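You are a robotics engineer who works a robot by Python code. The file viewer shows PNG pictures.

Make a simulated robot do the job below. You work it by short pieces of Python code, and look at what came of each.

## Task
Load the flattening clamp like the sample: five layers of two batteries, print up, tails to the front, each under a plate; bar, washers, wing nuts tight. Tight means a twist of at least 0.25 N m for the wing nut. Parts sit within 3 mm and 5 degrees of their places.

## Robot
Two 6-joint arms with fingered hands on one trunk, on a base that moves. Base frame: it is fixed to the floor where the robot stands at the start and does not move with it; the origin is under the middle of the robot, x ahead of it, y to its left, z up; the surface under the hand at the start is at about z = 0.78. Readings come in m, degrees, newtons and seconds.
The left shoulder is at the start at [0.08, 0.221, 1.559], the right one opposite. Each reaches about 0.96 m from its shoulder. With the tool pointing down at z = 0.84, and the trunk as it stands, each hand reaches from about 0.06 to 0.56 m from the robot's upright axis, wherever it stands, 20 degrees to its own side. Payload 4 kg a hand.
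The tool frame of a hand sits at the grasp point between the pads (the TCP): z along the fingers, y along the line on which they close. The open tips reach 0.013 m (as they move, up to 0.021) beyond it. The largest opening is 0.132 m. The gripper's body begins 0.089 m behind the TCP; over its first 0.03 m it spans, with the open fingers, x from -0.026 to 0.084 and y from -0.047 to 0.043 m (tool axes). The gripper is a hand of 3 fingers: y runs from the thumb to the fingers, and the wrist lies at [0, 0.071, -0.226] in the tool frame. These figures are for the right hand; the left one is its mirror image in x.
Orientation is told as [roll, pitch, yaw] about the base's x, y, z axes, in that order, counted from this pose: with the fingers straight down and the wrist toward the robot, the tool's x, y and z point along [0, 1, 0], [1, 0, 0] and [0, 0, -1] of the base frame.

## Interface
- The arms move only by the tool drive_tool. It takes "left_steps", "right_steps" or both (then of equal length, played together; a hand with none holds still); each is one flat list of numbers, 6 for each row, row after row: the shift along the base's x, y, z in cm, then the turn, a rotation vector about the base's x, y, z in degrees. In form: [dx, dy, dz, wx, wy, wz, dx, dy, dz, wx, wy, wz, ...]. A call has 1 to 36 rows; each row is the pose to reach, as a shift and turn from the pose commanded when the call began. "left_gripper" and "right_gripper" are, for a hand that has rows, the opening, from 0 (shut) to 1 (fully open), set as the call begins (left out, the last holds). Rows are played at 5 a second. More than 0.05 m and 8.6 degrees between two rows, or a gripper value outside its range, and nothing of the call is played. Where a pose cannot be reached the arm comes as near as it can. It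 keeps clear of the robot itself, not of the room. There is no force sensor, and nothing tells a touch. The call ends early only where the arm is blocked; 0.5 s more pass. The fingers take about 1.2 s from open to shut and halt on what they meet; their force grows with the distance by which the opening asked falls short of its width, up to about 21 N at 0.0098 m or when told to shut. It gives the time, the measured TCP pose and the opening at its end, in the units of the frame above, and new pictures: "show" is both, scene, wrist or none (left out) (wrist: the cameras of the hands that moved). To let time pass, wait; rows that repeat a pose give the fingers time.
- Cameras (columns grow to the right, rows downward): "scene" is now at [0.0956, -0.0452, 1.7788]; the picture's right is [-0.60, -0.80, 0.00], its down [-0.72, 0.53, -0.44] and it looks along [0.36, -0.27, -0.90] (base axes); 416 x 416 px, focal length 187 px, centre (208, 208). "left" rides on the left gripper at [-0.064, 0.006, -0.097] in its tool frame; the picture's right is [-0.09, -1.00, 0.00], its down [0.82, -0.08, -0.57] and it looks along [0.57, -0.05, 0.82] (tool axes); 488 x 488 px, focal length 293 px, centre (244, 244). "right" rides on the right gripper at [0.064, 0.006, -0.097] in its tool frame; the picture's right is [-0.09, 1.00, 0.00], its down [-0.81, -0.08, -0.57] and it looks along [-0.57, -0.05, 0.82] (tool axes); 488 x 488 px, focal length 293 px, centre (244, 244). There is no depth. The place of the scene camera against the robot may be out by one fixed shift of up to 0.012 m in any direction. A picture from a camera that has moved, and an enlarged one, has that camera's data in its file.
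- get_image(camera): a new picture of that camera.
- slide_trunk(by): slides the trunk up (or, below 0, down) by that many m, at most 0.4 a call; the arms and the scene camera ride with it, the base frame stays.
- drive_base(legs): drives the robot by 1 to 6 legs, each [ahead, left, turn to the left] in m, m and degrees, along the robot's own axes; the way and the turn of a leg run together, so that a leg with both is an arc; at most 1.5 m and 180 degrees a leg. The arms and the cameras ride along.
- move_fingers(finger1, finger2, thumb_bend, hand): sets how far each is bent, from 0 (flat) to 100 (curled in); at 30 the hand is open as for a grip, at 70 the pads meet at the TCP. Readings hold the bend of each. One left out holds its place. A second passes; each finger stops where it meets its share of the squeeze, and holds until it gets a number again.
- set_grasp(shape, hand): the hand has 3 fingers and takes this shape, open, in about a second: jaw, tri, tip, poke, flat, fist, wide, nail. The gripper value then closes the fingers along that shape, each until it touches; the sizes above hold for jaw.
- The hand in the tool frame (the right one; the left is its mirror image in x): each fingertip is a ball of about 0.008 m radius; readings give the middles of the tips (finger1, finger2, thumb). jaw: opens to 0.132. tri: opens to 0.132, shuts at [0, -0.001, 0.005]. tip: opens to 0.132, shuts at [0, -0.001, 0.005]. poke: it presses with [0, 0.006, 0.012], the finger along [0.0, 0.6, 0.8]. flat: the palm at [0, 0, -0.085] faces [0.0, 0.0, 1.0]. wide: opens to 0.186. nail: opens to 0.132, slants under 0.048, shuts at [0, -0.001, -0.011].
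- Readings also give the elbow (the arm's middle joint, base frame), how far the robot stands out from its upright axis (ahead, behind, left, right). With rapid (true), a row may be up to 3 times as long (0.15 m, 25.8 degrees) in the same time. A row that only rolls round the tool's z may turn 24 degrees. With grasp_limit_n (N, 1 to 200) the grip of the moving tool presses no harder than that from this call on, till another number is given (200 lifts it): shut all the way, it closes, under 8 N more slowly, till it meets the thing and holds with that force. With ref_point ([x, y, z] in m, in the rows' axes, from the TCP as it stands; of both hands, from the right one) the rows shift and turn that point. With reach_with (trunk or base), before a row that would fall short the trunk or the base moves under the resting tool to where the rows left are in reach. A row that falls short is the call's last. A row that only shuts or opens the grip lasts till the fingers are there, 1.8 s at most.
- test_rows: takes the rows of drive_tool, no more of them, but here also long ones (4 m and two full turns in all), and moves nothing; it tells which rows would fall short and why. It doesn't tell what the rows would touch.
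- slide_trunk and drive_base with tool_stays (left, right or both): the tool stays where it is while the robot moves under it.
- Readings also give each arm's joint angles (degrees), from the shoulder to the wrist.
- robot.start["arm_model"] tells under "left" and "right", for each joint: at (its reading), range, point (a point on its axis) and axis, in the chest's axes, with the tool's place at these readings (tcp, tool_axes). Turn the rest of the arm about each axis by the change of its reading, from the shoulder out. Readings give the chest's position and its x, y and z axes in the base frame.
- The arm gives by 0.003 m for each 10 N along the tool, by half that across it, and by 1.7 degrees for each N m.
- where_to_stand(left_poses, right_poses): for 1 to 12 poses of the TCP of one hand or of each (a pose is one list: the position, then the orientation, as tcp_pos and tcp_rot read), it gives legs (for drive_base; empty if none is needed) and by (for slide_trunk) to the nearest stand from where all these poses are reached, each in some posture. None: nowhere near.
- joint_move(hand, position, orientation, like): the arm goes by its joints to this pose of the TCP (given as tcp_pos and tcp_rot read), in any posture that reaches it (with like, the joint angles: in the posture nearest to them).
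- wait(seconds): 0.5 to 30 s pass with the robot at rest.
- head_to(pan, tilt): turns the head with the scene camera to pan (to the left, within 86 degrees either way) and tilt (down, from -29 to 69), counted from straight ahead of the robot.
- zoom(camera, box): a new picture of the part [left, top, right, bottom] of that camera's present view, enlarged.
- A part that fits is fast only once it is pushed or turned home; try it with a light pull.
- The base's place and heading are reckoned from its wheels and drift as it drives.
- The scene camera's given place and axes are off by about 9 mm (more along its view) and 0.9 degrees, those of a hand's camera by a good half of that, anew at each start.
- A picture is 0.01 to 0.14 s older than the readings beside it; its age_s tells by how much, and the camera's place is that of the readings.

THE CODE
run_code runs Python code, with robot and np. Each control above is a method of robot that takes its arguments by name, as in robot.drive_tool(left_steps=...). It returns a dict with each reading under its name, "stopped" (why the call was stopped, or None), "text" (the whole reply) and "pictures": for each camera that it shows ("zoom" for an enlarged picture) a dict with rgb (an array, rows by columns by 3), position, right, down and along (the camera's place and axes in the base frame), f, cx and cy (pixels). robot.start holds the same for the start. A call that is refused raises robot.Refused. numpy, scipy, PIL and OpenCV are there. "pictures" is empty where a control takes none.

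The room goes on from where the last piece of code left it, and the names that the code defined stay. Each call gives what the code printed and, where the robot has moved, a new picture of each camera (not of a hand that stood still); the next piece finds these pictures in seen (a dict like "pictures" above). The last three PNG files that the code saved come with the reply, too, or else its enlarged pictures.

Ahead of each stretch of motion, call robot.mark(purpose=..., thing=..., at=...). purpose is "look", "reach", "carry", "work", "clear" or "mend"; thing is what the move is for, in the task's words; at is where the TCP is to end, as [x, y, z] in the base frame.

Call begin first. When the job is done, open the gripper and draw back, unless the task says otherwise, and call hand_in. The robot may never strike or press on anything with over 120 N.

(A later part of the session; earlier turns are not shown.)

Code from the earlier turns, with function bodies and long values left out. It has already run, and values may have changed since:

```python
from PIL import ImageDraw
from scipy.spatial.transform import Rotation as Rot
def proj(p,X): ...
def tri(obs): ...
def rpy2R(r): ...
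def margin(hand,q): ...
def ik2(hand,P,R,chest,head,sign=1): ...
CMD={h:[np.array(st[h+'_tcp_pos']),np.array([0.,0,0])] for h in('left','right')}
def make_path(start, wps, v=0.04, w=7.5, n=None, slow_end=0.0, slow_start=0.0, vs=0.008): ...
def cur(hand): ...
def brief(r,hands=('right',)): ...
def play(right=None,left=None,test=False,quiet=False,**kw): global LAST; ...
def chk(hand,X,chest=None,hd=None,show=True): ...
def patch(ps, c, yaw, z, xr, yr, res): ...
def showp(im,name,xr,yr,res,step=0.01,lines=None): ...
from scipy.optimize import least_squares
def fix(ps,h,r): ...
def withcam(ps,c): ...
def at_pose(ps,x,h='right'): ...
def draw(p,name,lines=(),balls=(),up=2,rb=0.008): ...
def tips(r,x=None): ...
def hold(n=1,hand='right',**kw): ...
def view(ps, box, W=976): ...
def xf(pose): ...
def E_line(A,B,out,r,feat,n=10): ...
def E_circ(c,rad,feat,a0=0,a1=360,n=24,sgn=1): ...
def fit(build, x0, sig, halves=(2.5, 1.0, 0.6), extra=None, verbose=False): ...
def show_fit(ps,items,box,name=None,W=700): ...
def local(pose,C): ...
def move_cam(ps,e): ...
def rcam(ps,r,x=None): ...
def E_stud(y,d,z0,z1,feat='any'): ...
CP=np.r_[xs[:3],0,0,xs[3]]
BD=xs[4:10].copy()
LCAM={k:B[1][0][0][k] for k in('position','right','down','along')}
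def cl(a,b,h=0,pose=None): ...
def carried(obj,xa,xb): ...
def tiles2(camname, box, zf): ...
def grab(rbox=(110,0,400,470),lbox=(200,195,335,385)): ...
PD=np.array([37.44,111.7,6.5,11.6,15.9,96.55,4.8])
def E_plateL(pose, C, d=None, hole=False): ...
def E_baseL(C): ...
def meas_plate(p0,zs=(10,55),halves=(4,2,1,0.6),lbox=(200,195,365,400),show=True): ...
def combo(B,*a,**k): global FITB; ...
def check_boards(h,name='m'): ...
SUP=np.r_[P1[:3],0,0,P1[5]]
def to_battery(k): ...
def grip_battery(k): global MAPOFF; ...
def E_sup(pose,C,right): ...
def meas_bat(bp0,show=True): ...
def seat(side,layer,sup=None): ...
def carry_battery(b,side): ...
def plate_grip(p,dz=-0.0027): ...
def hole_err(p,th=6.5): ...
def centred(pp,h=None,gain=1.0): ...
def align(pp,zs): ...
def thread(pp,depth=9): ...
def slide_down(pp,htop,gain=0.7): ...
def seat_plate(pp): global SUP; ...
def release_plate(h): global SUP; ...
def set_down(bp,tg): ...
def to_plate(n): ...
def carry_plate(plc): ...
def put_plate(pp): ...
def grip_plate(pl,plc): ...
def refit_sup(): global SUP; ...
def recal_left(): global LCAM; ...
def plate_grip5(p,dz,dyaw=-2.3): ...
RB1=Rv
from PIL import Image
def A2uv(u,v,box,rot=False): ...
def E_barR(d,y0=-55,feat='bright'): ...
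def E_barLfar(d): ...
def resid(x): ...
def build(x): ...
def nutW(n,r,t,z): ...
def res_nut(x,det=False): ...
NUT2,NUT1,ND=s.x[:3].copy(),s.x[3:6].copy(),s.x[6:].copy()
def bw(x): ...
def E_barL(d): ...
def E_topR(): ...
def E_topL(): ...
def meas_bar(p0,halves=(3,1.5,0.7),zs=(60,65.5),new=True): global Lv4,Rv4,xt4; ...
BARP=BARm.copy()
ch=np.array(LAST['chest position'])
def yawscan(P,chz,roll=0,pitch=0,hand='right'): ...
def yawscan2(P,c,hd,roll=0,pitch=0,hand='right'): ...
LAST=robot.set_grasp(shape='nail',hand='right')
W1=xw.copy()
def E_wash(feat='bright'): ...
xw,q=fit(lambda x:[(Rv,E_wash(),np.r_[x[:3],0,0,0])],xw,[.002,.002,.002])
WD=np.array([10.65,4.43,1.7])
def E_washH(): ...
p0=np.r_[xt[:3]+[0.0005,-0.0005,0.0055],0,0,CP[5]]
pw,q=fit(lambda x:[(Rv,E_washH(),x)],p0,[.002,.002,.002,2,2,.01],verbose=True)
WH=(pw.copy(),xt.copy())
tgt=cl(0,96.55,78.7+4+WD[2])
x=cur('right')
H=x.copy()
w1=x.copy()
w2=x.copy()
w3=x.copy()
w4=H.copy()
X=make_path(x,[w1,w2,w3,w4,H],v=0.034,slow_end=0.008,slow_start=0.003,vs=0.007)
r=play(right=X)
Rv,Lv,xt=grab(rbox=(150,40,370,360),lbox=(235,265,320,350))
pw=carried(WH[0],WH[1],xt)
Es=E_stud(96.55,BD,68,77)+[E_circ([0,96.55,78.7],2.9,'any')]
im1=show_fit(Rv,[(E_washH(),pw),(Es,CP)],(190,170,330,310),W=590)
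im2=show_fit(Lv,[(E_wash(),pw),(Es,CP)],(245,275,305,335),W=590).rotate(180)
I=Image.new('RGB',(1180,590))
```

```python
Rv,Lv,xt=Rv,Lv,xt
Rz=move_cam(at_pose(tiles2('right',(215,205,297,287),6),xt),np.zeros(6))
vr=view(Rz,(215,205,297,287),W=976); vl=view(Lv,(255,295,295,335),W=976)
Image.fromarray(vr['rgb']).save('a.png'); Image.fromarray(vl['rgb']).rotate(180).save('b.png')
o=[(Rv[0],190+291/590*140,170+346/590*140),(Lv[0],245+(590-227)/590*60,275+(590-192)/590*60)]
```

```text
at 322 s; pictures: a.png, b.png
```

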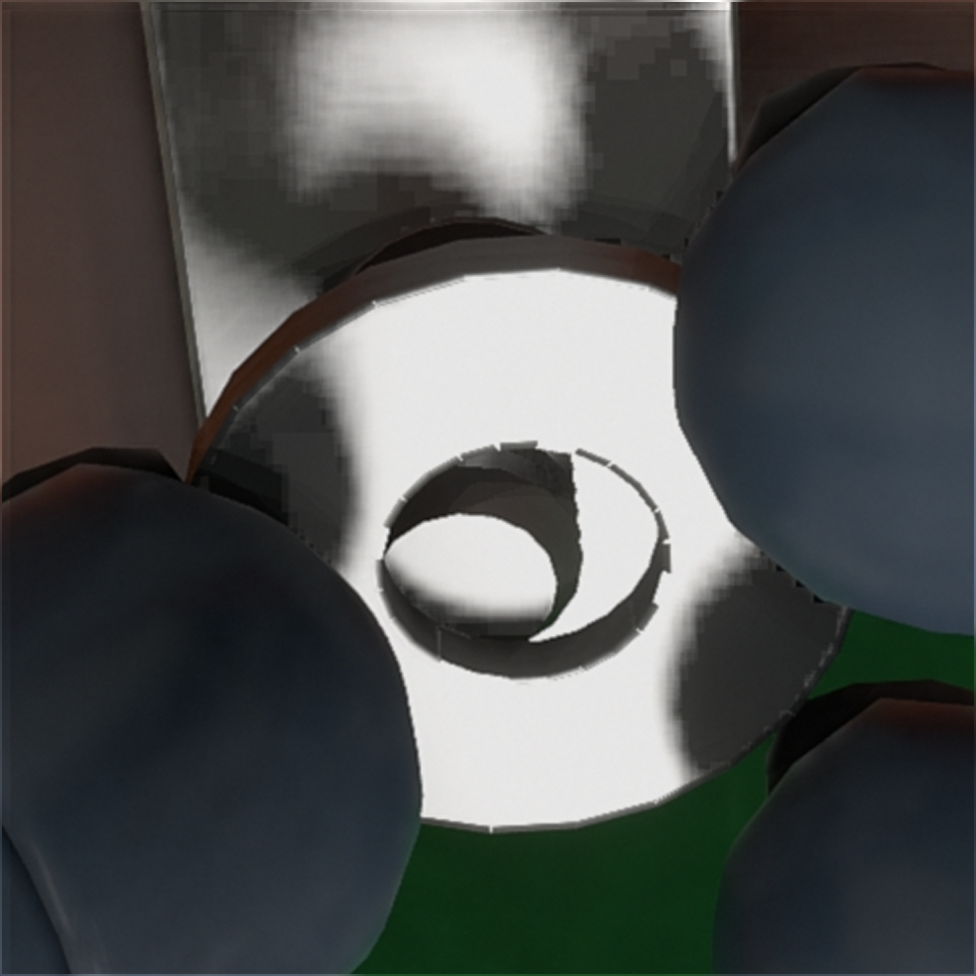

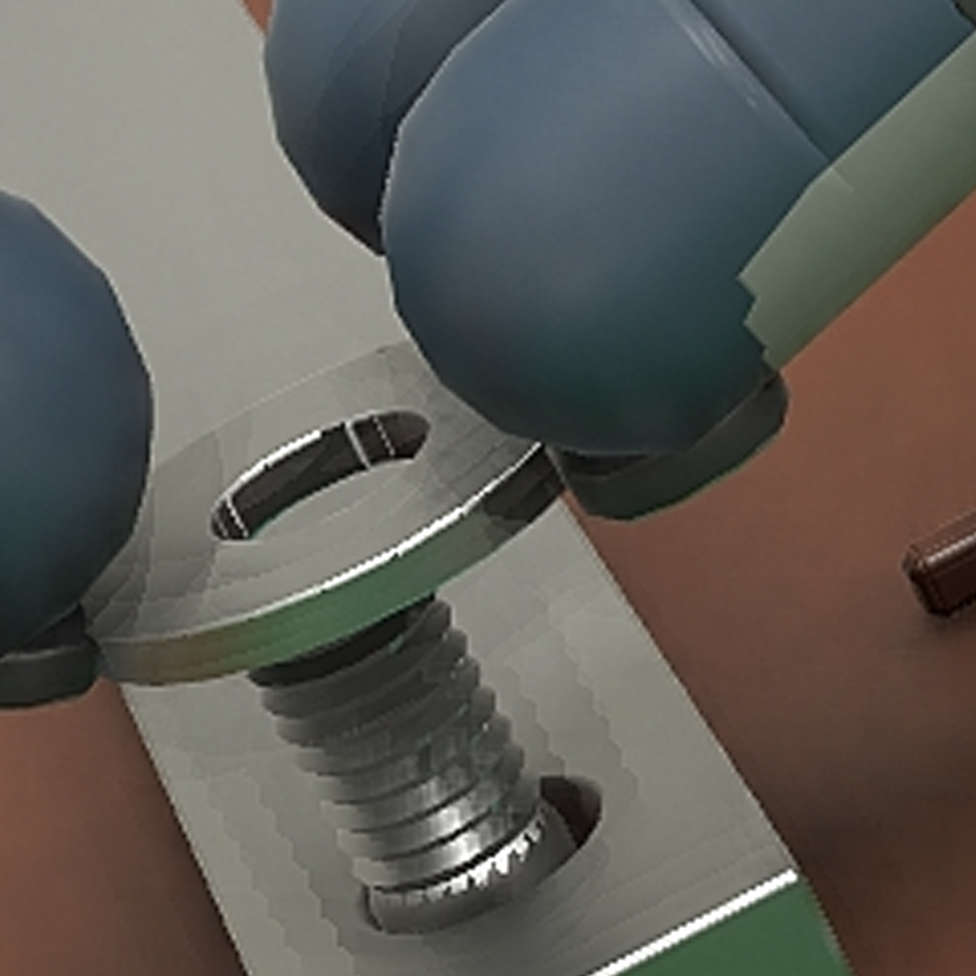

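```python
AA=np.linspace(0,2*np.pi,721)
def circ_w(pose,rad,z=0):
    R_,t_=xf(pose); return t_+np.stack([rad*np.cos(AA),rad*np.sin(AA),0*AA+z],1)@R_.T/1000
def dcurve(cam,C,pts):
    U=proj(cam,C); out=[]
    for p in np.array(pts,float):
        i=np.linalg.norm(U[:-1]-p,axis=1).argmin(); t=U[i+1]-U[i-1 if i>0 else -2]; out.append(np.cross(t/np.linalg.norm(t),p-U[i]))
    return out
def dline(cam,A,B,pts):
    a,b=proj(cam,A),proj(cam,B); t=(b-a)/np.linalg.norm(b-a); return [float(t[0]*(p[1]-a[1])-t[1]*(p[0]-a[0])) for p in np.array(pts,float)]
def dsil(cam,ys,pts,rad=3.95):
    # distance of points from the stud's outline (nearest side)
    A,B=cl(0,ys,60),cl(0,ys,80); d=A-cam['position']; m=np.cross(d,[0,0,1]); m/=np.linalg.norm(m)
    o=[np.array(dline(cam,A+s*m*rad/1000,B+s*m*rad/1000,pts)) for s in(1,-1)]
    return list(np.where(np.abs(o[0])<np.abs(o[1]),o[0],o[1]))
def mc(cam,e):
    M=Rot.from_rotvec(np.radians(e[3:6])).as_matrix()@np.array([cam['right'],cam['down'],cam['along']]).T
    return dict(cam,position=cam['position']+e[:3],right=M[:,0],down=M[:,1],along=M[:,2])
fl=lambda pts:[(976-u,976-v) for u,v in pts]
def resw(x):
    p=np.r_[x[:5],0]; th=x[5]; R_=mc(vr,np.r_[x[6:9],0,0,0]); L=mc(vl,np.r_[x[9:12],0,0,0]); ro,ri=x[12:14]; o=[]
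    o+=dcurve(R_,circ_w(p,ri),[(378,570),(403,497),(462,455),(520,443),(580,449),(640,484),(668,545),(657,603),(590,669),(520,679),(440,659)])
    o+=dcurve(R_,circ_w(p,ro),[(237,408),(297,350),(374,304),(465,278),(560,268),(660,290),(845,635),(790,708),(735,765),(655,802),(492,830)])
    o+=dcurve(R_,circ_w(p,ro,-th),[(232,378),(295,313),(450,250),(550,235),(650,250)])
    o+=dcurve(R_,circ_w(np.r_[cl(0,96.55,78.7),0,0,0],2.9),[(387,550),(420,522),(470,513),(520,527),(550,560),(557,600)])
    o+=dsil(R_,96.55,[(574,460),(581,560)])
    o+=dline(R_,cl(9.6,0,0,BARP),cl(9.6,100,0,BARP),[(148,10),(203,410)])+dline(R_,cl(-9.6,0,0,BARP),cl(-9.6,100,0,BARP),[(736,10),(739,160)])
    o+=dcurve(L,circ_w(p,ri),fl([(211,522),(250,474),(320,430),(395,410),(430,430),(415,458),(340,480),(245,538)]))
    o+=dcurve(L,circ_w(p,ro),fl([(160,638),(260,615),(398,553),(465,510),(540,445),(215,428),(300,378),(400,342)]))
    o+=dcurve(L,circ_w(p,ro,-th),fl([(150,685),(245,670),(435,592),(560,490)]))
    o+=dsil(L,96.55,fl([(265,712),(295,757),(318,800),(342,848),(466,640),(493,700),(521,750)]))
    o+=dline(L,cl(9.6,111,0,BARP),cl(-9.6,111,0,BARP),fl([(795,876),(600,972)]))
    return np.r_[np.array(o)/3,x[6:9]/0.001,x[9:12]/0.0004]
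import warnings; warnings.filterwarnings('ignore')
P0=tri(o)[0]
s=least_squares(resw,np.r_[P0,0,0,1.7,np.zeros(6),10.65,4.43],x_scale=np.r_[[.001]*3,1,1,1,[.001]*6,1,1],loss='soft_l1')
x=s.x; print(np.round(s.fun,1)); print('washer in clamp',(local(CP,x[:3])*1000-[0,96.55,0]).round(2),x[3:6].round(2),'cams',(x[6:12]*1000).round(2),x[12:].round(2))
print('washer - tcp',((x[:3]-x[6:9]-xt[:3])*1000).round(1))
PW=np.r_[x[:5],0]
```

```text
[  0.1   0.5   0.4   0.1   0.5   0.6  -0.1  -0.2   1.5  -0.1  -0.4  -0.5  -0.8  -0.3  -0.6   0.8  -0.4  -0.1  -1.8   1.    0.    1.    0.1   0.3  -1.6   0.6
   1.2   3.7 -10.  -14.4  -1.7  13.1  24.9   0.5   1.8   0.    0.3  -0.6   0.   -0.1  -0.4   0.2  -0.5  -1.2  -0.6  -9.9  -1.9   0.6   0.8   0.8   0.6   0.1
  -0.3   0.6  -0.6   0.3  -0.4   0.5  -1.3   0.5   2.2   2.1   1.6  -0.4  -1.6  -1.    1.3  -0.8  -1.4   0.9  -0.5   0.9  -0.    1.2]
washer in clamp [-2.01  0.11 83.04] [ 0.58 -0.43  1.92] cams [-1.44  0.88 -0.49  0.37 -0.01  0.48] [10.57  4.49]
washer - tcp [ 0.1 -2.1  7.1]
at 322 s; pictures: none, as the robot has not moved
```

```python
R_=mc(vr,np.r_[x[6:9],0,0,0]); L=mc(vl,np.r_[x[9:12],0,0,0])
ls=[circ_w(PW,4.49),circ_w(PW,10.57),circ_w(np.r_[cl(0,96.55,78.7),0,0,0],2.9),circ_w(np.r_[cl(0,96.55,77.6),0,0,0],3.95),circ_w(np.r_[cl(0,96.55,0,BARP),0,0,0],5.0)]
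draw(R_,'a',lines=ls,up=1); draw(L,None,lines=ls,up=1).rotate(180).save('b.png')
```

```text
at 322 s; pictures: a.png, b.png
```

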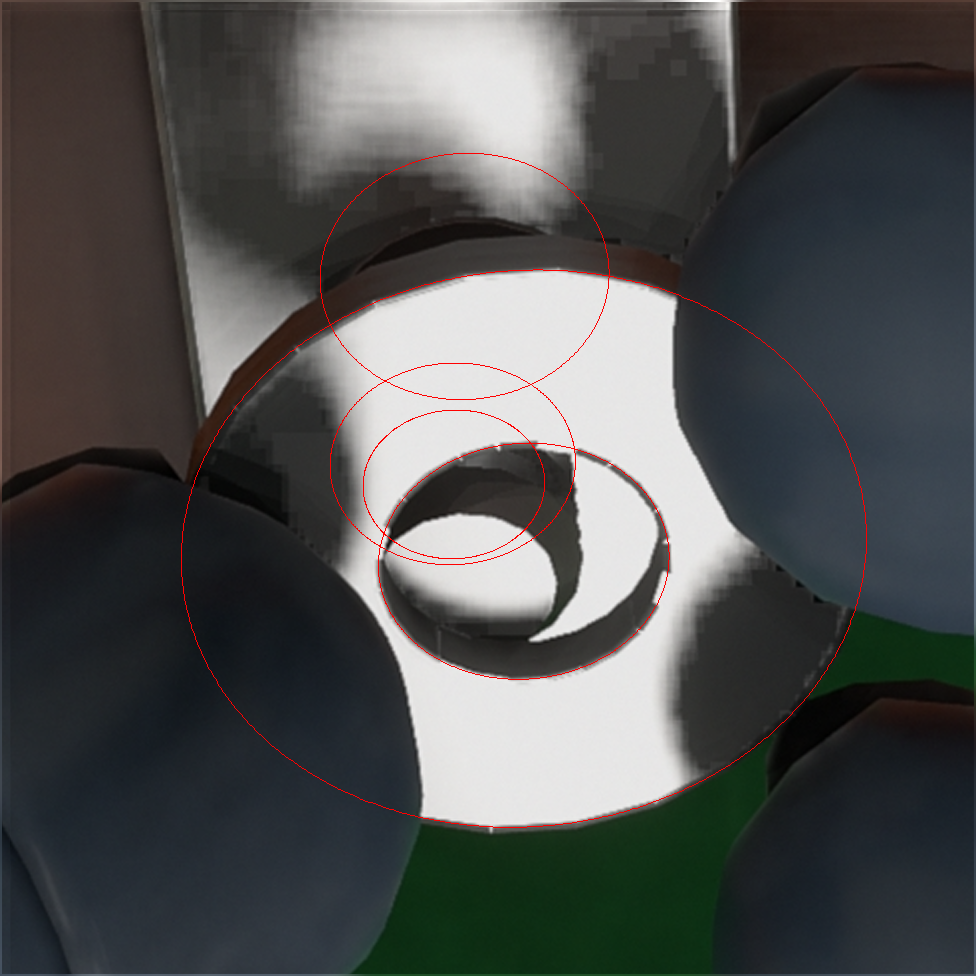

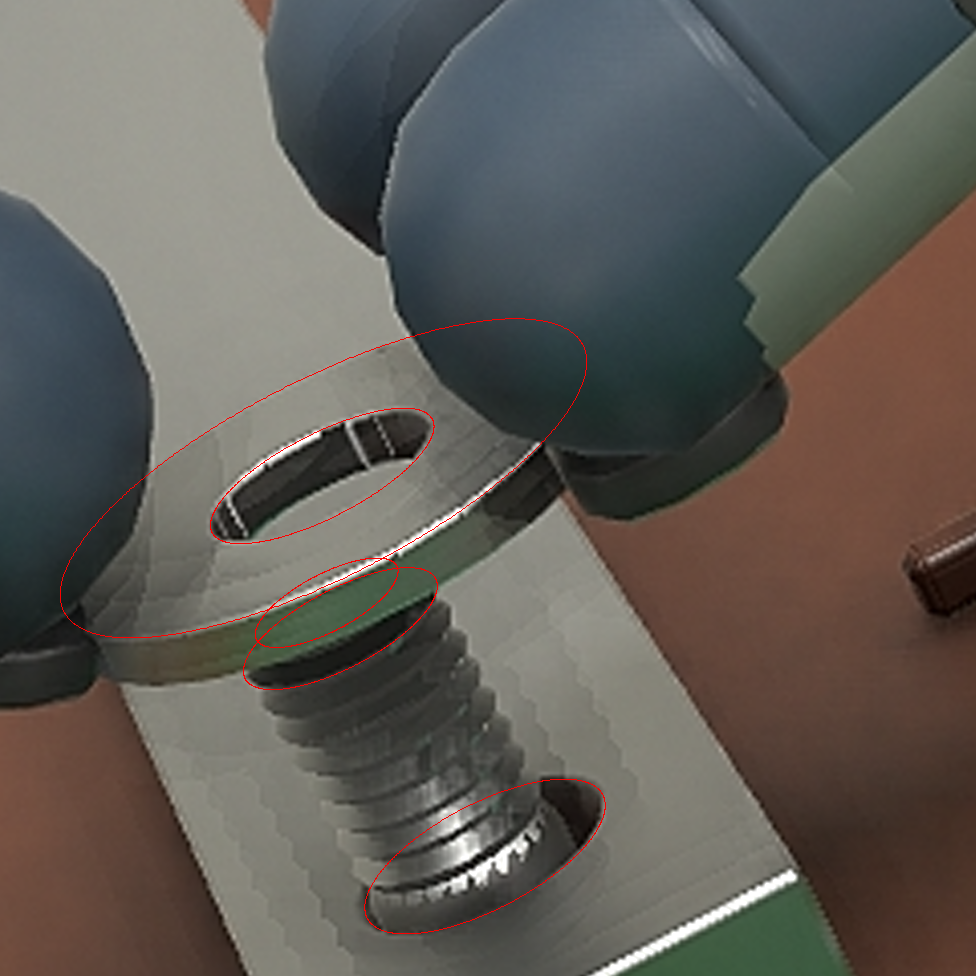

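```python
def E_topR2(y0=25):
    hx,hy,th,nw,nd,hy2,hr=PD; E=[]; r=0.4
    for sx in (1,-1):
        E.append(E_line([sx*(hx-r),y0,-r],[sx*(hx-r),88,-r],[sx,0,.3],r,'brown',14))
    E.append(E_line([hx-2,hy-r,-r],[24,hy-r,-r],[0,1,.3],r,'brown',8))
    return E
Ra=move_cam(at_pose(tiles2('right',(110,0,380,300),4),xt),np.zeros(6))
e,q=fit(lambda e:[(move_cam(Ra,e),E_topR2(),SUP)],np.zeros(6),[.002]*3+[.12]*3,halves=(5,2,1,0.6),verbose=True); print((e[:3]*1000).round(2),e[3:].round(2))
Rr=move_cam(Ra,e)
ribs=[E_line([sx*22,78.5,3],[sx*34,78.5,3],[0,1,0],0,'any',6) for sx in (1,-1)]
show_fit(Rr,[(E_topR2()+ribs,SUP),([E_circ([0,96.55,78.7],2.9,'any')],CP),([E_circ([0,96.55,0],5,'any')],BARP)],(140,100,360,300),'a',W=976)
```

```text
35/36 med 0.02 sd [0.0003 0.0003 0.0001 0.1044 0.1185 0.0626]
[-1.56 -1.56 -0.17] [-0.02  0.02  0.04]
at 322 s; pictures: a.png
```

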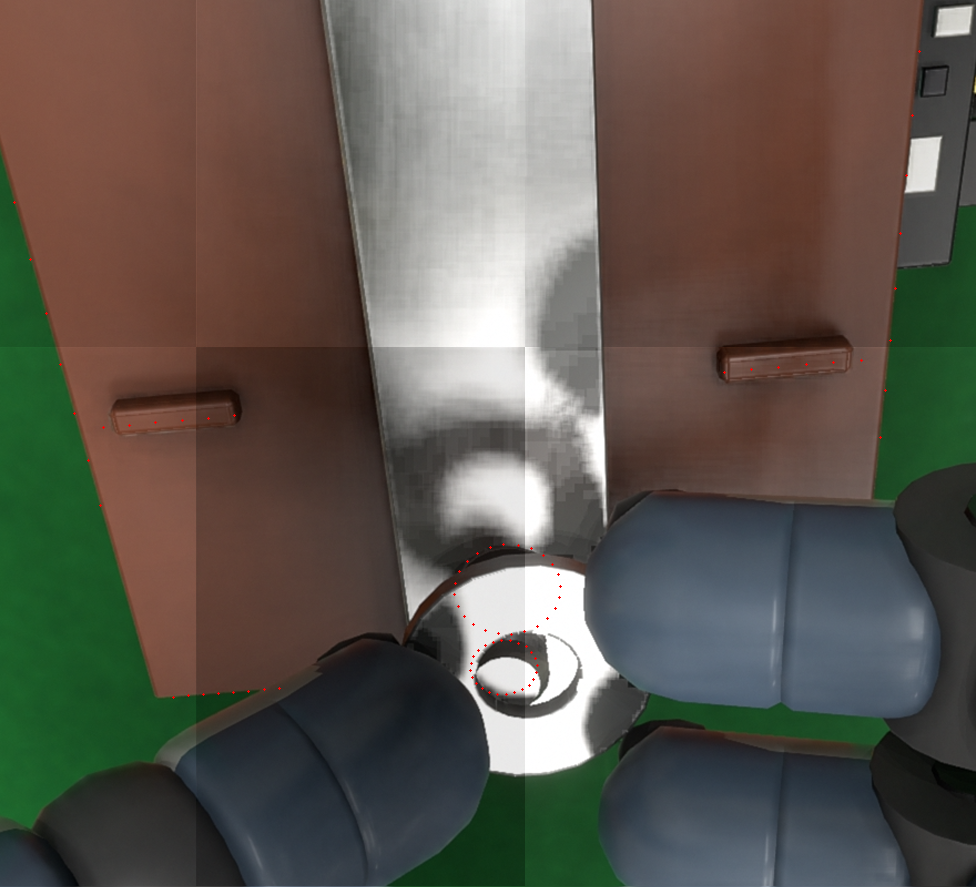

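```python
vr2=mc(vr,e)
def resw(x):
    p=np.r_[x[:5],0]; th=x[5]; R_=mc(vr2,np.r_[x[6:9],0,0,0]); L=mc(vl,np.r_[x[9:12],0,0,0]); ro,ri=x[12:14]; o=[]
    o+=dcurve(R_,circ_w(p,ri),[(378,570),(403,497),(462,455),(520,443),(580,449),(640,484),(668,545),(657,603),(590,669),(520,679),(440,659)])
    o+=dcurve(R_,circ_w(p,ro),[(237,408),(297,350),(374,304),(465,278),(560,268),(660,290),(845,635),(790,708),(735,765),(655,802),(492,830)])
    o+=dcurve(R_,circ_w(p,ro,-th),[(232,378),(295,313),(450,250),(550,235),(650,250)])
    o+=dcurve(R_,circ_w(np.r_[cl(0,96.55,77.6),0,0,0],3.95),[(578,575),(560,615),(535,638)])
    o+=dsil(R_,96.55,[(574,460),(581,550)])
    o+=dcurve(L,circ_w(p,ri),fl([(211,522),(250,474),(320,430),(395,410),(430,430),(415,458),(340,480),(245,538)]))
    o+=dcurve(L,circ_w(p,ro),fl([(160,638),(260,615),(398,553),(465,510),(540,445),(215,428),(300,378),(400,342)]))
    o+=dcurve(L,circ_w(p,ro,-th),fl([(150,685),(245,670),(435,592),(560,490)]))
    o+=dsil(L,96.55,fl([(265,712),(295,757),(318,800),(342,848),(466,640),(493,700),(521,750)]))
    o+=dline(L,cl(9.6,111,0,BARP),cl(-9.6,111,0,BARP),fl([(795,876),(600,972)]))
    return np.r_[np.array(o)/3,x[6:9]/0.0003,x[9:12]/0.0004]
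s=least_squares(resw,np.r_[PW[:3]+e[:3],0,0,1.9,np.zeros(6),10.6,4.47],x_scale=np.r_[[.001]*3,1,1,1,[.001]*6,1,1],loss='soft_l1')
x=s.x; print(np.round(s.fun,1)); print('washer in clamp',(local(CP,x[:3])*1000-[0,96.55,0]).round(2),x[3:6].round(2),'cams',(x[6:12]*1000).round(2),x[12:].round(2))
print('washer - tcp',((x[:3]-x[6:9]-e[:3]-xt[:3])*1000).round(1)); print('cmd',cur('right'),'xt',xt)
PW=np.r_[x[:5],0]; WD=np.array([x[12],x[13],x[5]])
WH=(np.r_[x[:3]-x[6:9]-e[:3],x[3:5],CP[5]],xt.copy())
```

```text
[  0.2   0.5   0.4   0.1   0.5   0.6  -0.2  -0.2   1.5  -0.1  -0.4  -0.5  -0.7  -0.3  -0.6   0.8  -0.5  -0.1  -1.8   1.    0.1   1.    0.1   0.4  -1.6   0.6
   1.2  -1.    0.1   0.7  -0.3   0.6  -0.4  -0.5   0.2  -0.3  -0.9  -0.5 -10.   -2.    0.5   0.7   0.8   0.6   0.1  -0.4   0.6  -0.5   0.2  -0.4   0.6  -1.2
   0.4   2.    1.9   1.4  -0.6  -1.8  -1.2   1.3  -0.8  -0.3  -3.9  -1.7   1.   -0.    1.2]
washer in clamp [-1.97 -2.91 81.96] [ 0.52 -0.47  1.94] cams [-0.08 -1.18 -0.51  0.39 -0.01  0.48] [10.68  4.54]
washer - tcp [ 0.1 -1.5  6.2]
cmd [  0.32372521   0.01172258   0.87653928   0.           0.         174.8       ] xt [  0.32376209   0.01105841   0.87632892   0.12294293  -0.24848225 174.7938902 ]
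at 322 s; pictures: none, as the robot has not moved
```

```python
x=cur('right'); x[:3]+=cl(1.9,2.5,-0.3)-cl(0,0,0)
r=play(right=np.array([x])); print(r['right_fingertips'])
def close_views(rb=(215,205,297,287),lb=(255,295,295,335),Ef=None):
    global vr,vl,xt,Ra,Lv,eR
    Ra,xt=rcam(tiles2('right',(110,0,380,300),4),LAST); Ra=move_cam(Ra,np.zeros(6))
    eR=np.zeros(6)
    if Ef is not None:
        eR,q=fit(lambda e:[(move_cam(Ra,e),Ef,SUP)],np.zeros(6),[.002]*3+[.12]*3,halves=(5,2,1,0.6)); print(q,'camR',(eR[:3]*1000).round(2),eR[3:].round(2))
    Rz=at_pose(tiles2('right',rb,6),xt); Lv=withcam(tiles2('left',lb,6),LCAM)
    vr=mc(view(Rz,rb,W=976),eR); vl=view(Lv,lb,W=976)
close_views(Ef=E_topR2())
pw=carried(WH[0],WH[1],xt); pw[:3]+=eR[:3]
print('plate-based washer in clamp',(local(CP,pw[:3])*1000-[0,96.55,0]).round(2))
ls=[circ_w(pw,WD[1]),circ_w(np.r_[cl(0,96.55,78.7),0,0,0],2.9),circ_w(np.r_[cl(0,96.55,77.6),0,0,0],3.95),circ_w(np.r_[cl(0,96.55,0,BARP),0,0,0],5.0)]
draw(vr,'a',lines=ls,up=1); draw(mc(vl,np.r_[.00039,0,.00048,0,0,0]),None,lines=ls[:1]+ls[3:],up=1).rotate(180).save('b.png')
```

```text
right t 323.0 pos [0.3259 0.012  0.8752] rot [0.1, -0.3, 174.8] err mm [ 0.1 -2.  -1. ] deg [-0.07  0.31  0.  ] w 0.0082 q [-49.6, 34.6, 0.0, 56.2, -39.4, -84.3, -98.2] chest z 1.4245 stopped None
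[[0.0116, 0.0135, -0.0105], [-0.0122, 0.0129, -0.0093], [-0.0002, -0.0124, -0.0126]]
35/36 med 0.01 camR [-1.11 -1.64  0.27] [-0.04  0.02  0.05]
plate-based washer in clamp [ 0.3   0.45 82.27]
at 323 s; pictures: scene, a.png, b.png
```

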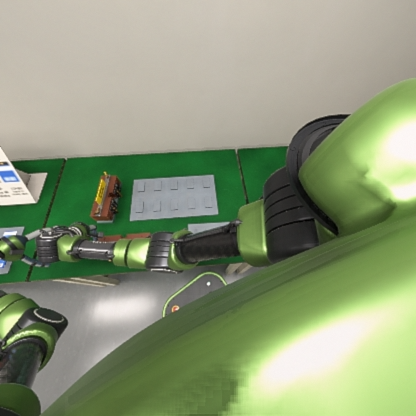

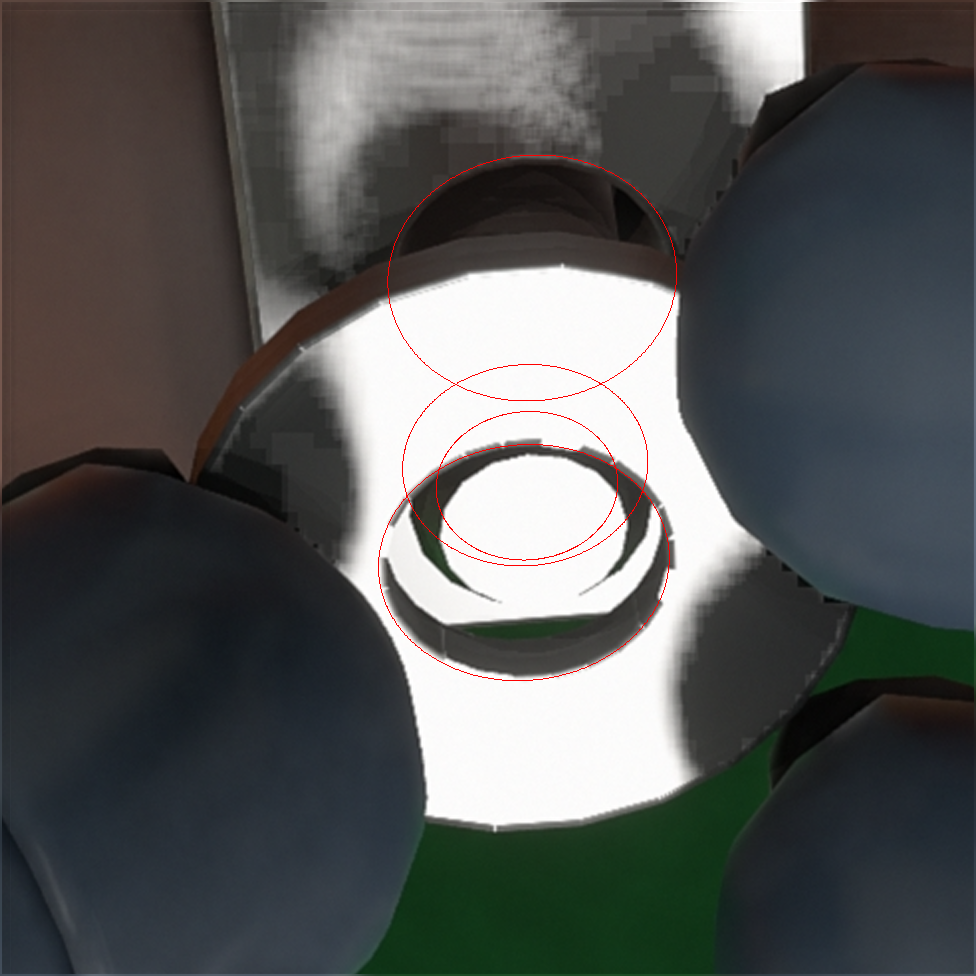

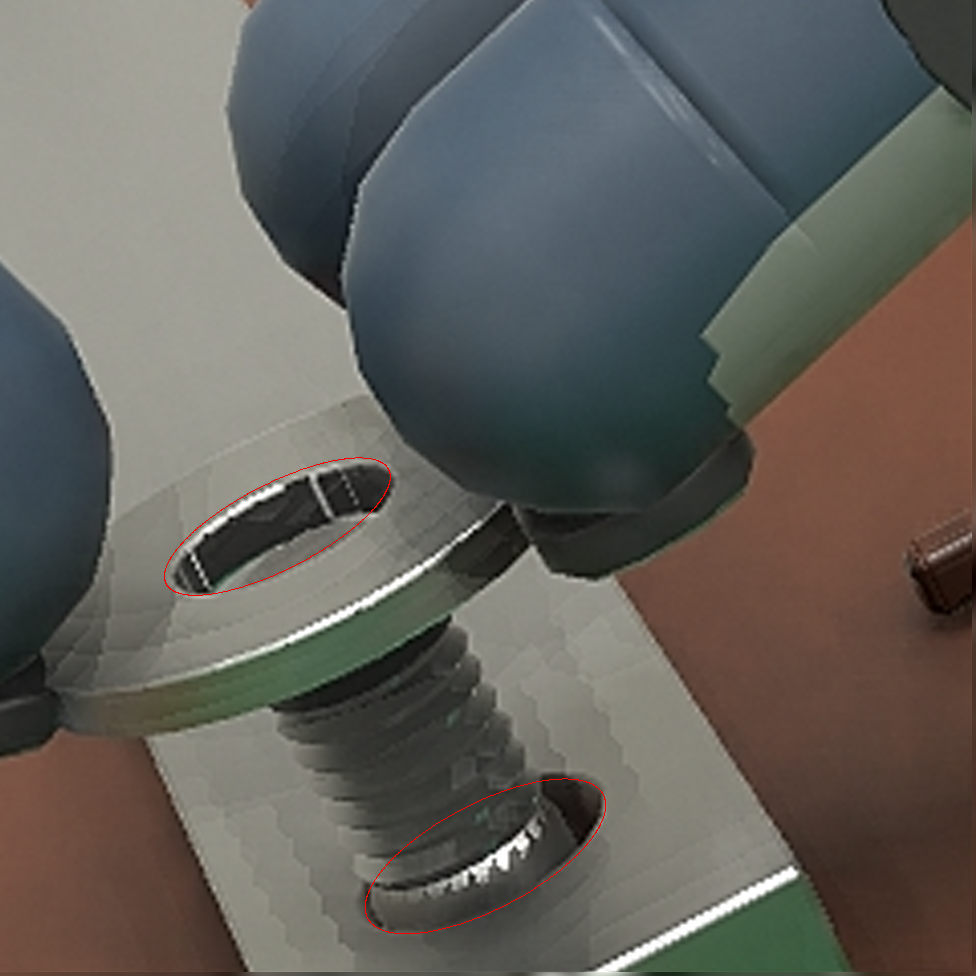

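```python
x=cur('right'); x[:3]+=cl(-0.3,1.0,0)-cl(0,0,0)
X=np.array([x+[0,0,dz,0,0,0] for dz in (-0.0003,-0.0025,-0.005)])
r=play(right=X); print(r['right_fingertips'])
close_views(Ef=E_topR2(),lb=(250,288,290,328))
I=Image.new('RGB',(1200,600)); I.paste(Image.fromarray(vr['rgb']).resize((600,600)),(0,0)); I.paste(Image.fromarray(vl['rgb']).rotate(180).resize((600,600)),(600,0)); I.save('a.png')
pw=carried(WH[0],WH[1],xt); pw[:3]+=eR[:3]
print('plate-based washer in clamp',(local(CP,pw[:3])*1000-[0,96.55,0]).round(2))
```

```text
right t 324.2 pos [0.3258 0.0138 0.8717] rot [0.2, -0.3, 174.8] err mm [ 0.2 -1.3  0.5] deg [-0.17  0.32  0.  ] w 0.0079 q [-49.7, 35.0, 0.0, 54.7, -39.5, -83.5, -97.5] chest z 1.4245 stopped None
[[0.0112, 0.0119, -0.0108], [-0.0121, 0.0122, -0.0107], [-0.0002, -0.0124, -0.0126]]
34/36 med 0.01 camR [-1.23 -1.09  0.49] [0.01 0.01 0.03]
plate-based washer in clamp [-0.13  2.3  77.78]
at 324 s; pictures: scene, right, a.png
```

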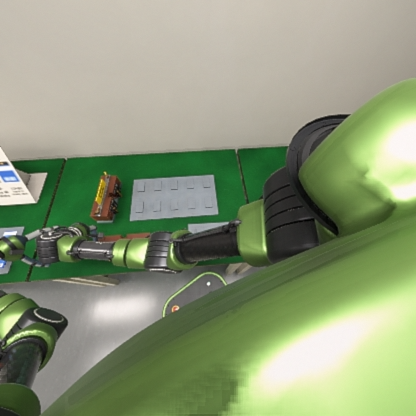

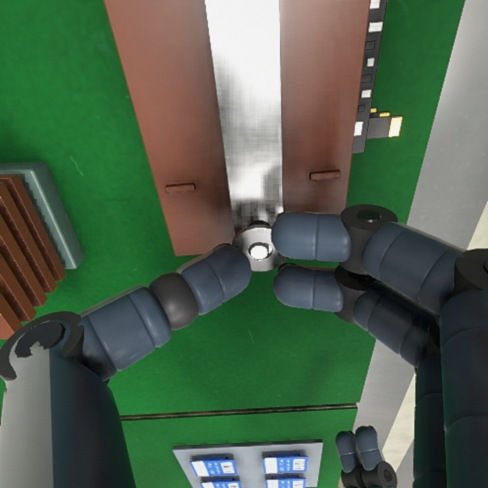

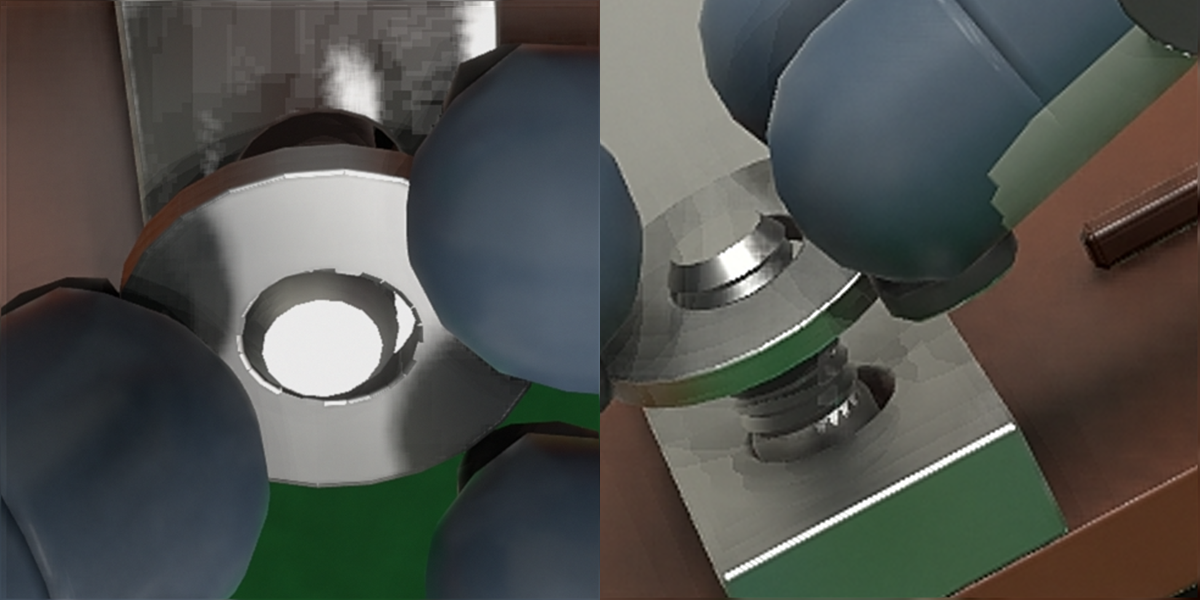

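```python
x=cur('right'); x[:3]+=cl(0.2,-0.7,0)-cl(0,0,0)
X=np.array([x+[0,0,dz,0,0,0] for dz in (-0.002,-0.0045,-0.0068)])
r=play(right=X); print(r['right_fingertips'])
robot.mark(purpose='clear',thing='washer',at=[float(v) for v in X[-1][:3]])
r=hold(1,right_gripper=0.16); print(r['right_fingertips'])
close_views(Ef=E_topR2(),lb=(240,275,290,325))
I=Image.new('RGB',(1200,600)); I.paste(Image.fromarray(vr['rgb']).resize((600,600)),(0,0)); I.paste(Image.fromarray(vl['rgb']).rotate(180).resize((600,600)),(600,0)); I.save('a.png')
```

```text
right t 325.1 pos [0.3249 0.0133 0.8638] rot [0.1, -0.3, 174.8] err mm [-0.9 -1.  -0.6] deg [-0.07  0.31  0.  ] w 0.008 q [-49.6, 35.2, 0.0, 53.3, -39.6, -82.5, -96.7] chest z 1.4246 stopped None
[[0.0112, 0.0119, -0.0108], [-0.0121, 0.0122, -0.0107], [-0.0002, -0.0124, -0.0126]]
right t 326.3 pos [0.3249 0.0131 0.8636] rot [0.1, -0.3, 174.8] err mm [-0.9 -1.2 -0.8] deg [-0.07  0.31  0.  ] w 0.0199 q [-49.6, 35.1, 0.0, 53.3, -39.6, -82.5, -96.7] chest z 1.4246 stopped None
[[0.0118, 0.0172, -0.0102], [-0.0119, 0.0185, -0.0105], [0.0003, -0.019, -0.012]]
27/36 med 0.03 camR [-0.52  3.33  0.84] [ 0.03 -0.    0.02]
at 326 s; pictures: scene, right, a.png
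```

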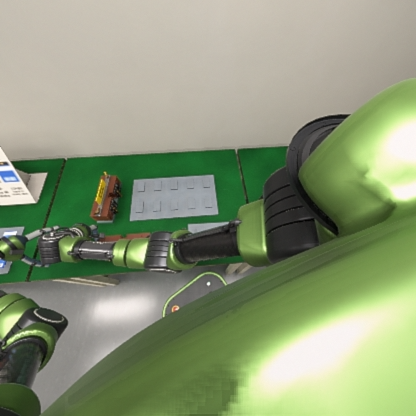

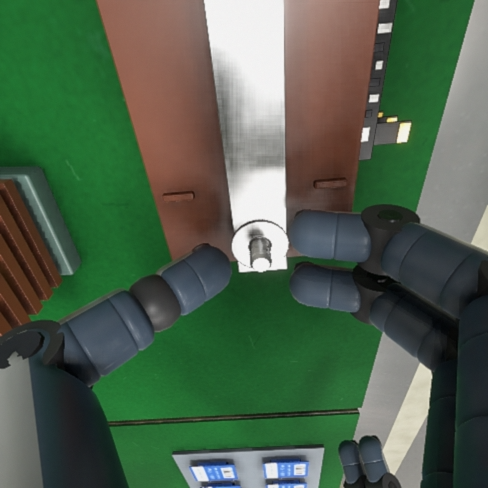

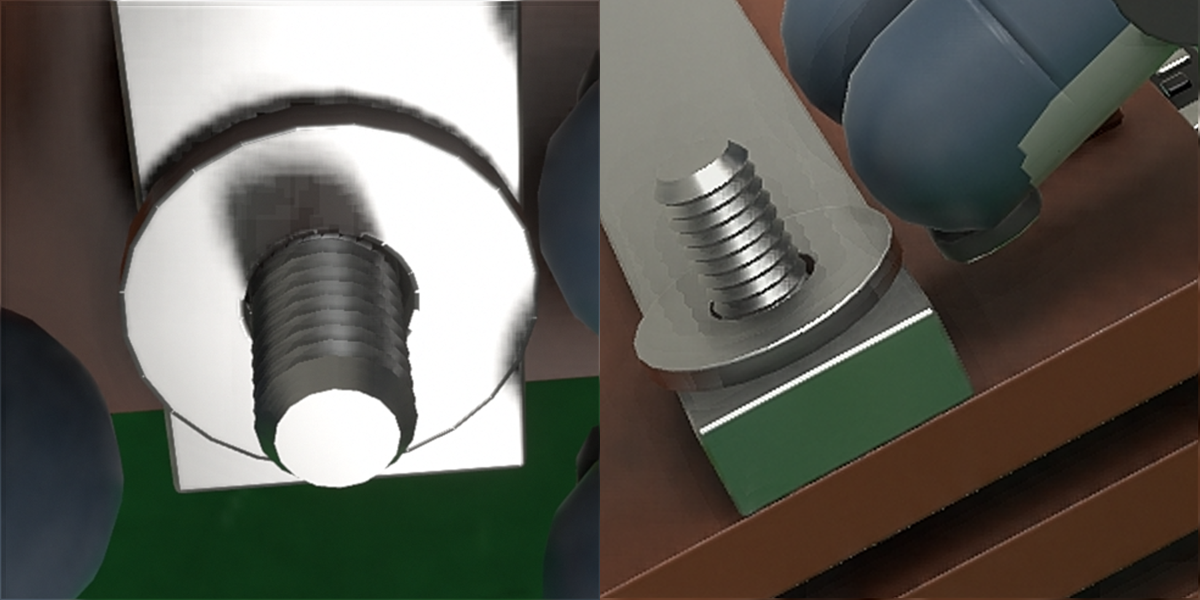

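```python
LVW1=withcam(tiles2('left',(235,270,330,375),6),LCAM); VRW1=vr
Sv=fix(tiles2('scene',(180,215,255,255),6),'scene',None)
c0=np.array([0.3265,-0.4915]); xr=(-0.10,0.06); yr=(-0.15,0.14)
im,toW,have=patch(Sv,c0,-5.2,0.790,xr,yr,0.00025)
I=showp(im,None,xr,yr,0.00025)
D=ImageDraw.Draw(I)
for P in (NUT1[:2],NUT2[:2],W1[:2]):
    a,b=local(np.r_[c0,0,0,0,-5.2],np.r_[P,0])[:2]; u,v=(yr[1]-b)/0.00025,(xr[1]-a)/0.00025; D.ellipse([u-4,v-4,u+4,v+4],outline='red'); print(round(a*1000,1),round(b*1000,1))
I.save('a.png')
im,toW,have=patch(RB1 if not isinstance(RB1,tuple) else RB1[0],c0,-5.2,0.789,xr,yr,0.00025); showp(im,'b',xr,yr,0.00025)
```

```text
-53.1 85.1
-53.6 -34.0
-59.9 26.2
at 326 s; pictures: a.png, b.png
```

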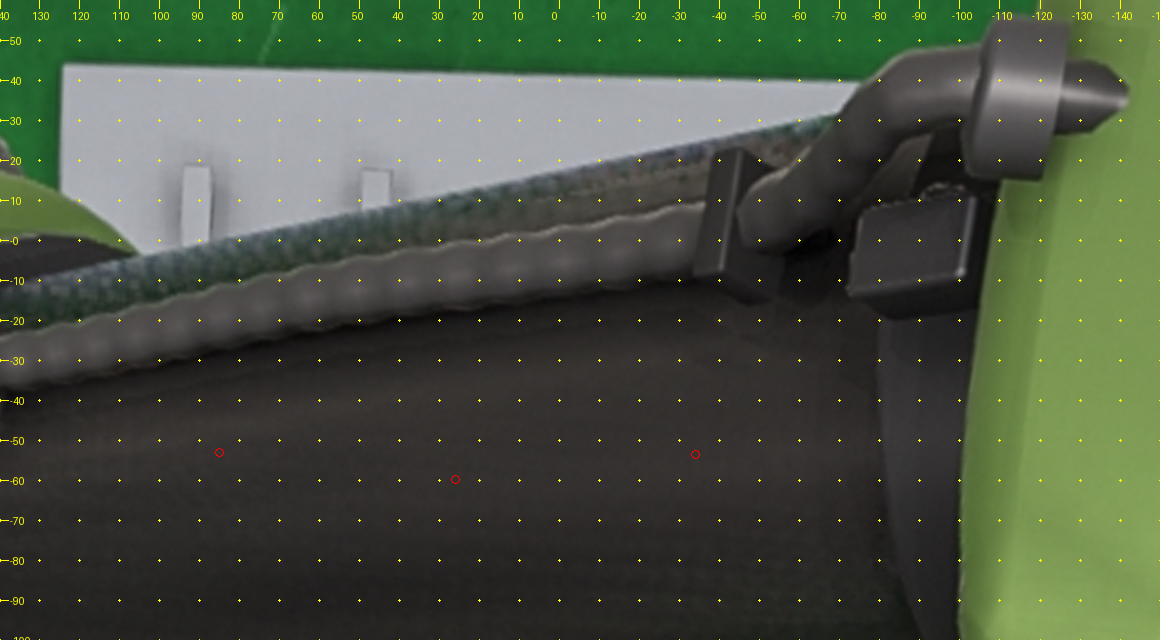

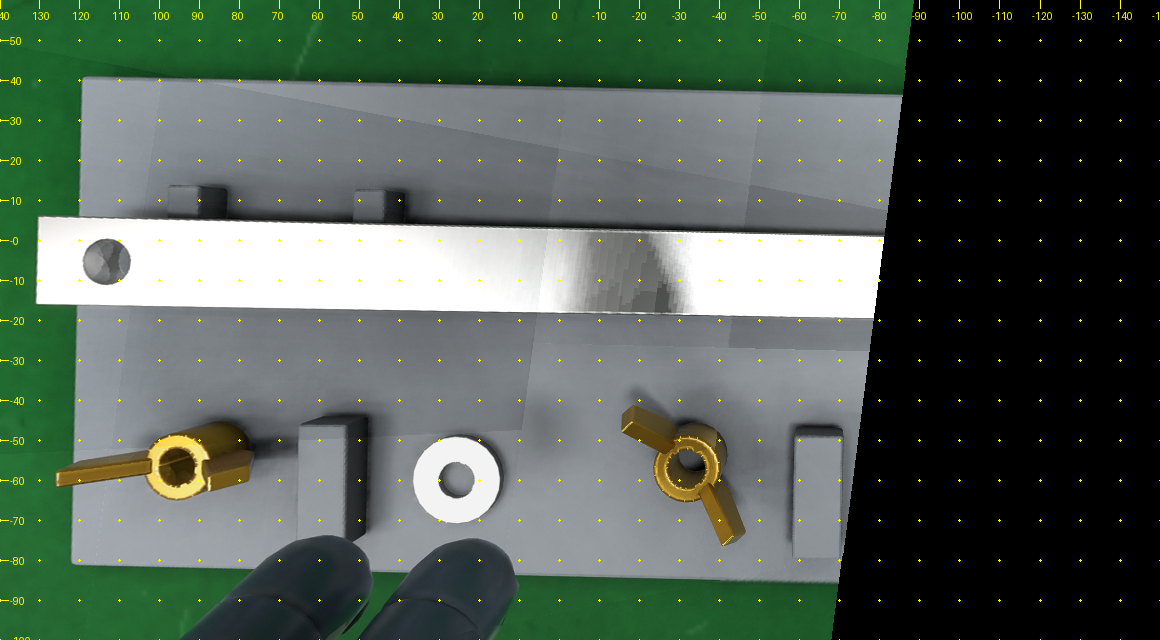

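```python
TF=np.r_[0.3265,-0.4915,0.789,0,0,-5.2]
W2=cl(-52,-93,1.5,TF); print(W2)
for yw in (160,162,163,164,165,166):
    print(yw,end=' '); chk('right',[np.r_[W2[0],W2[1]+0.001,z,0,0,yw] for z in (0.83,0.80,0.783)])
x=cur('right')
Y2=163.0
Hh=np.r_[W2[0],W2[1],0.803,0,0,Y2]
w1=x.copy(); w1[2]=0.886; w1[1]-=0.002
w2=np.r_[0.315,-0.06,0.902,0,0,174]
w3=np.r_[0.285,-0.36,0.893,0,0,168]
w4=np.r_[0.270,-0.555,0.845,0,0,Y2]
X=make_path(x,[w1,w2,w3,w4,Hh],v=0.042,slow_start=0.004,slow_end=0.005,vs=0.008); m=chk('right',X); print(X[:,1:3].round(3).tolist())
play(right=X,test=True)
```

```text
[ 0.26628518 -0.57940435  0.7905    ]
160 right [14, 15, 16] last q [  30  -42    0  119  -16  -39 -156]
162 right [9, 10, 11] last q [  31  -42    0  119  -12  -39 -161]
163 right [7, 8, 8] last q [  32  -42    0  119  -11  -38 -164]
164 right [4, 5, 6] last q [  33  -42    0  119   -9  -38 -166]
165 right [2, 3, 3] last q [  33  -42    0  119   -7  -38 -169]
166 right [-1, 0, 0] last q [  34  -42    0  119   -6  -37 -172]
right [33, 32, 29, 25, 22, 20, 19, 18, 18, 19, 21, 20, 17, 15, 14, 14, 16, 14, 9, 7, 7] last q [  32  -43    0  123  -10  -41 -165]
[[0.014, 0.867], [0.014, 0.876], [0.008, 0.89], [-0.021, 0.899], [-0.062, 0.902], [-0.103, 0.902], [-0.144, 0.901], [-0.186, 0.9], [-0.227, 0.899], [-0.268, 0.897], [-0.31, 0.896], [-0.351, 0.894], [-0.392, 0.89], [-0.433, 0.884], [-0.474, 0.876], [-0.514, 0.865], [-0.551, 0.848], [-0.57, 0.827], [-0.576, 0.813], [-0.579, 0.806], [-0.579, 0.803]]
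right hand would fall short: row 17, 18, 19, 20, 21 (row 17: the arm would meet the robot's body; short by 0.017 m and 0.0 degrees; no clear posture reaches the last pose from here; it does with the base 0.1 m ahead and 0.0 to the left; it does with the tool turned by [-13.0, -7.0, 0.0] degrees about the base axes; with reach_with the robot looks for a place from which the rows are in reach)
right fingertips at the last pose, as now bent (base frame): [[0.245, -0.586, 0.814], [0.252, -0.564, 0.814], [0.284, -0.586, 0.815]]
at 326 s; pictures: scene
```

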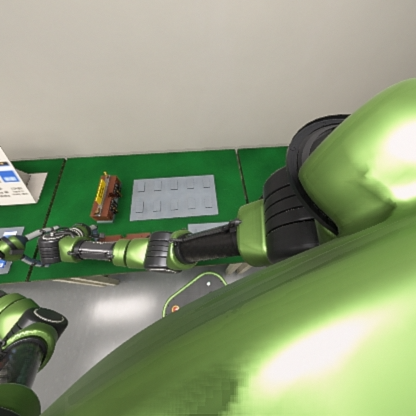

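```python
def qscan(P,c,hd,pitch,yaws,hand='right'):
    out=[]
    for yaw in yaws:
        q,ok,rel_=ik2(hand,P,rpy2R([0,pitch,yaw]),np.array(c,float),hd); out.append(np.r_[q,margin(hand,q) if ok else -99])
    return np.array(out)
yaws=np.arange(230,-111,-20)
print(yaws)
for chz in (1.54,1.56,1.58):
    c=ch.copy(); c[2]=chz
    for pit in (-8,-11,-14):
        Q=qscan(cl(0,-96.55,90),c,25.2,pit,yaws); print(chz,pit,Q[:,-1].round().astype(int),'min elbow',Q[:,3].min().round())
    print('  W2',end=' '); chk('right',[np.r_[W2[0],W2[1],0.783,0,0,163]],chest=c)
    print('  SR washer',end=' '); chk('right',[np.r_[cl(0,-96.55,63),0,0,y_] for y_ in (163,175)],chest=c)
    print('  N2',end=' '); chk('right',[np.r_[NUT2[:2],0.801,0,-10,y_] for y_ in (126,-54)],chest=c)
    print('  N1',end=' '); chk('right',[np.r_[NUT1[:2],0.801,0,-10,y_] for y_ in (173,-7)],chest=c)
```

```text
[ 230  210  190  170  150  130  110   90   70   50   30   10  -10  -30  -50  -70  -90 -110]
1.54 -8 [ 5 30 44 34 24 14  6  0 -3 -3  0  6 14 24 34 44 29  5] min elbow 73.0
1.54 -11 [ 5 28 43 34 25 16  8  2 -1 -1  2  8 16 25 34 43 27  4] min elbow 76.0
1.54 -14 [ 4 26 42 34 25 17 10  4  1  1  4 10 17 26 34 42 26  3] min elbow 79.0
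  W2 right [17] last q [  32  -34    0   95  -18  -22 -155]
  SR washer right [33, 40] last q [-44   4   0  79 -40 -75 -97]
  N2 right [38, 26] last q [ 24 -25   0  95  24 -89  50]
  N1 right [45, 18] last q [ -9 -15   0  89  19 -97  39]
1.56 -8 [ 6 31 47 37 27 17  9  4  1  1  4 10 18 27 37 47 31  5] min elbow 69.0
1.56 -11 [ 5 29 46 37 28 19 11  6  3  3  6 11 19 28 37 46 28  4] min elbow 72.0
1.56 -14 [ 4 27 45 37 28 20 13  8  5  5  8 13 20 29 37 45 27  4] min elbow 75.0
  W2 right [20] last q [  32  -32    0   90  -21  -19 -152]
  SR washer right [36, 43] last q [-44   4   0  75 -41 -72 -95]
  N2 right [39, 29] last q [ 24 -23   0  91  24 -86  49]
  N1 right [46, 21] last q [ -9 -14   0  84  19 -94  38]
1.58 -8 [ 7 33 50 40 30 21 13  8  5  5  8 13 21 30 40 50 32  6] min elbow 64.0
1.58 -11 [ 6 30 49 40 31 22 15  9  7  7  9 15 22 31 40 50 30  5] min elbow 68.0
1.58 -14 [ 5 28 48 40 32 24 16 11  9  9 11 17 24 32 41 49 28  4] min elbow 71.0
  W2 right [23] last q [  32  -30    0   85  -24  -17 -149]
  SR washer right [39, 46] last q [-44   6   0  70 -41 -69 -92]
  N2 right [41, 32] last q [ 24 -22   0  86  24 -83  48]
  N1 right [48, 25] last q [ -9 -12   0  79  19 -90  37]
at 326 s; pictures: none, as the robot has not moved
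```

```python
robot.mark(purpose='reach',thing='washer',at=[float(W2[0]),float(W2[1]),0.784])
c_before=np.array(LAST['chest position']); xr_,xl_=cur('right'),cur('left')
LAST=robot.slide_trunk(by=0.156)
c_after=np.array(LAST['chest position']); dz=c_after[2]-c_before[2]
print(c_before,c_after,LAST['stopped']); brief(LAST,('right','left'))
for h in ('right','left'): CMD[h][0]=CMD[h][0]+[0,0,0.156]
print(cur('right'),LAST['right_tcp_pos'],cur('left'),LAST['left_tcp_pos'])
LCAM=dict(LCAM,position=LCAM['position']+[0,0,0.156])
x=cur('right'); Y2=166.0
Hh=np.r_[W2[0],W2[1],0.803,0,0,Y2]
w3=np.r_[0.29,-0.33,0.94,0,0,170]
w4=np.r_[0.270,-0.555,0.848,0,0,Y2]
X=make_path(x,[w3,w4,Hh],v=0.045,slow_end=0.005,vs=0.008); m=chk('right',X); print(X[:,1:3].round(3).tolist())
r=play(right=X,test=True)
```

```text
[-0.0638 -0.3794  1.4246] [-0.0626 -0.3797  1.5787] None
right t 328.7 pos [0.3261 0.0129 1.0206] rot [0.1, -0.3, 174.8] err mm [  0.3  -1.4 156.2] deg [-0.07  0.31  0.  ] w 0.0199 q [-49.6, 35.0, 0.0, 53.5, -39.6, -82.5, -96.7] chest z 1.5787 stopped None
left t 328.7 pos [0.3394 0.1769 1.0567] rot [14.4, 24.1, 151.0] err mm [ -0.7   0.7 154.3] deg [-0.1  -0.08 -0.12] w 0.132 q [29.3, 27.5, 0.0, 63.1, 65.4, -95.4, 102.4] chest z 1.5787 stopped None
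[  0.32577132   0.01434812   1.02043928   0.           0.         174.8       ] [0.3261, 0.0129, 1.0206] [  0.34006004   0.17618175   1.05839095  14.34277765  23.98463609 151.09460944] [0.3394, 0.1769, 1.0567]
right [32, 29, 28, 27, 27, 28, 30, 33, 37, 39, 38, 34, 31, 29, 28, 15, 8, 5, 5] last q [  35  -33    0   90  -10  -18 -167]
[[0.0, 1.018], [-0.038, 1.012], [-0.079, 1.004], [-0.121, 0.995], [-0.162, 0.986], [-0.203, 0.976], [-0.244, 0.965], [-0.285, 0.953], [-0.325, 0.941], [-0.366, 0.929], [-0.407, 0.917], [-0.447, 0.903], [-0.487, 0.889], [-0.525, 0.87], [-0.557, 0.846], [-0.571, 0.826], [-0.576, 0.813], [-0.579, 0.805], [-0.579, 0.803]]
right hand would fall short: row 15, 16, 17, 18, 19 (row 15: the arm would meet the robot's body; short by 0.017 m and 0.0 degrees; no clear posture reaches the last pose from here; it does with the base 0.1 m ahead and 0.0 to the left; it does with the tool turned by [-13.0, -8.0, 0.0] degrees about the base axes; with reach_with the robot looks for a place from which the rows are in reach)
right fingertips at the last pose, as now bent (base frame): [[0.246, -0.587, 0.814], [0.252, -0.564, 0.814], [0.285, -0.585, 0.815]]
at 329 s; pictures: scene, right, left
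```

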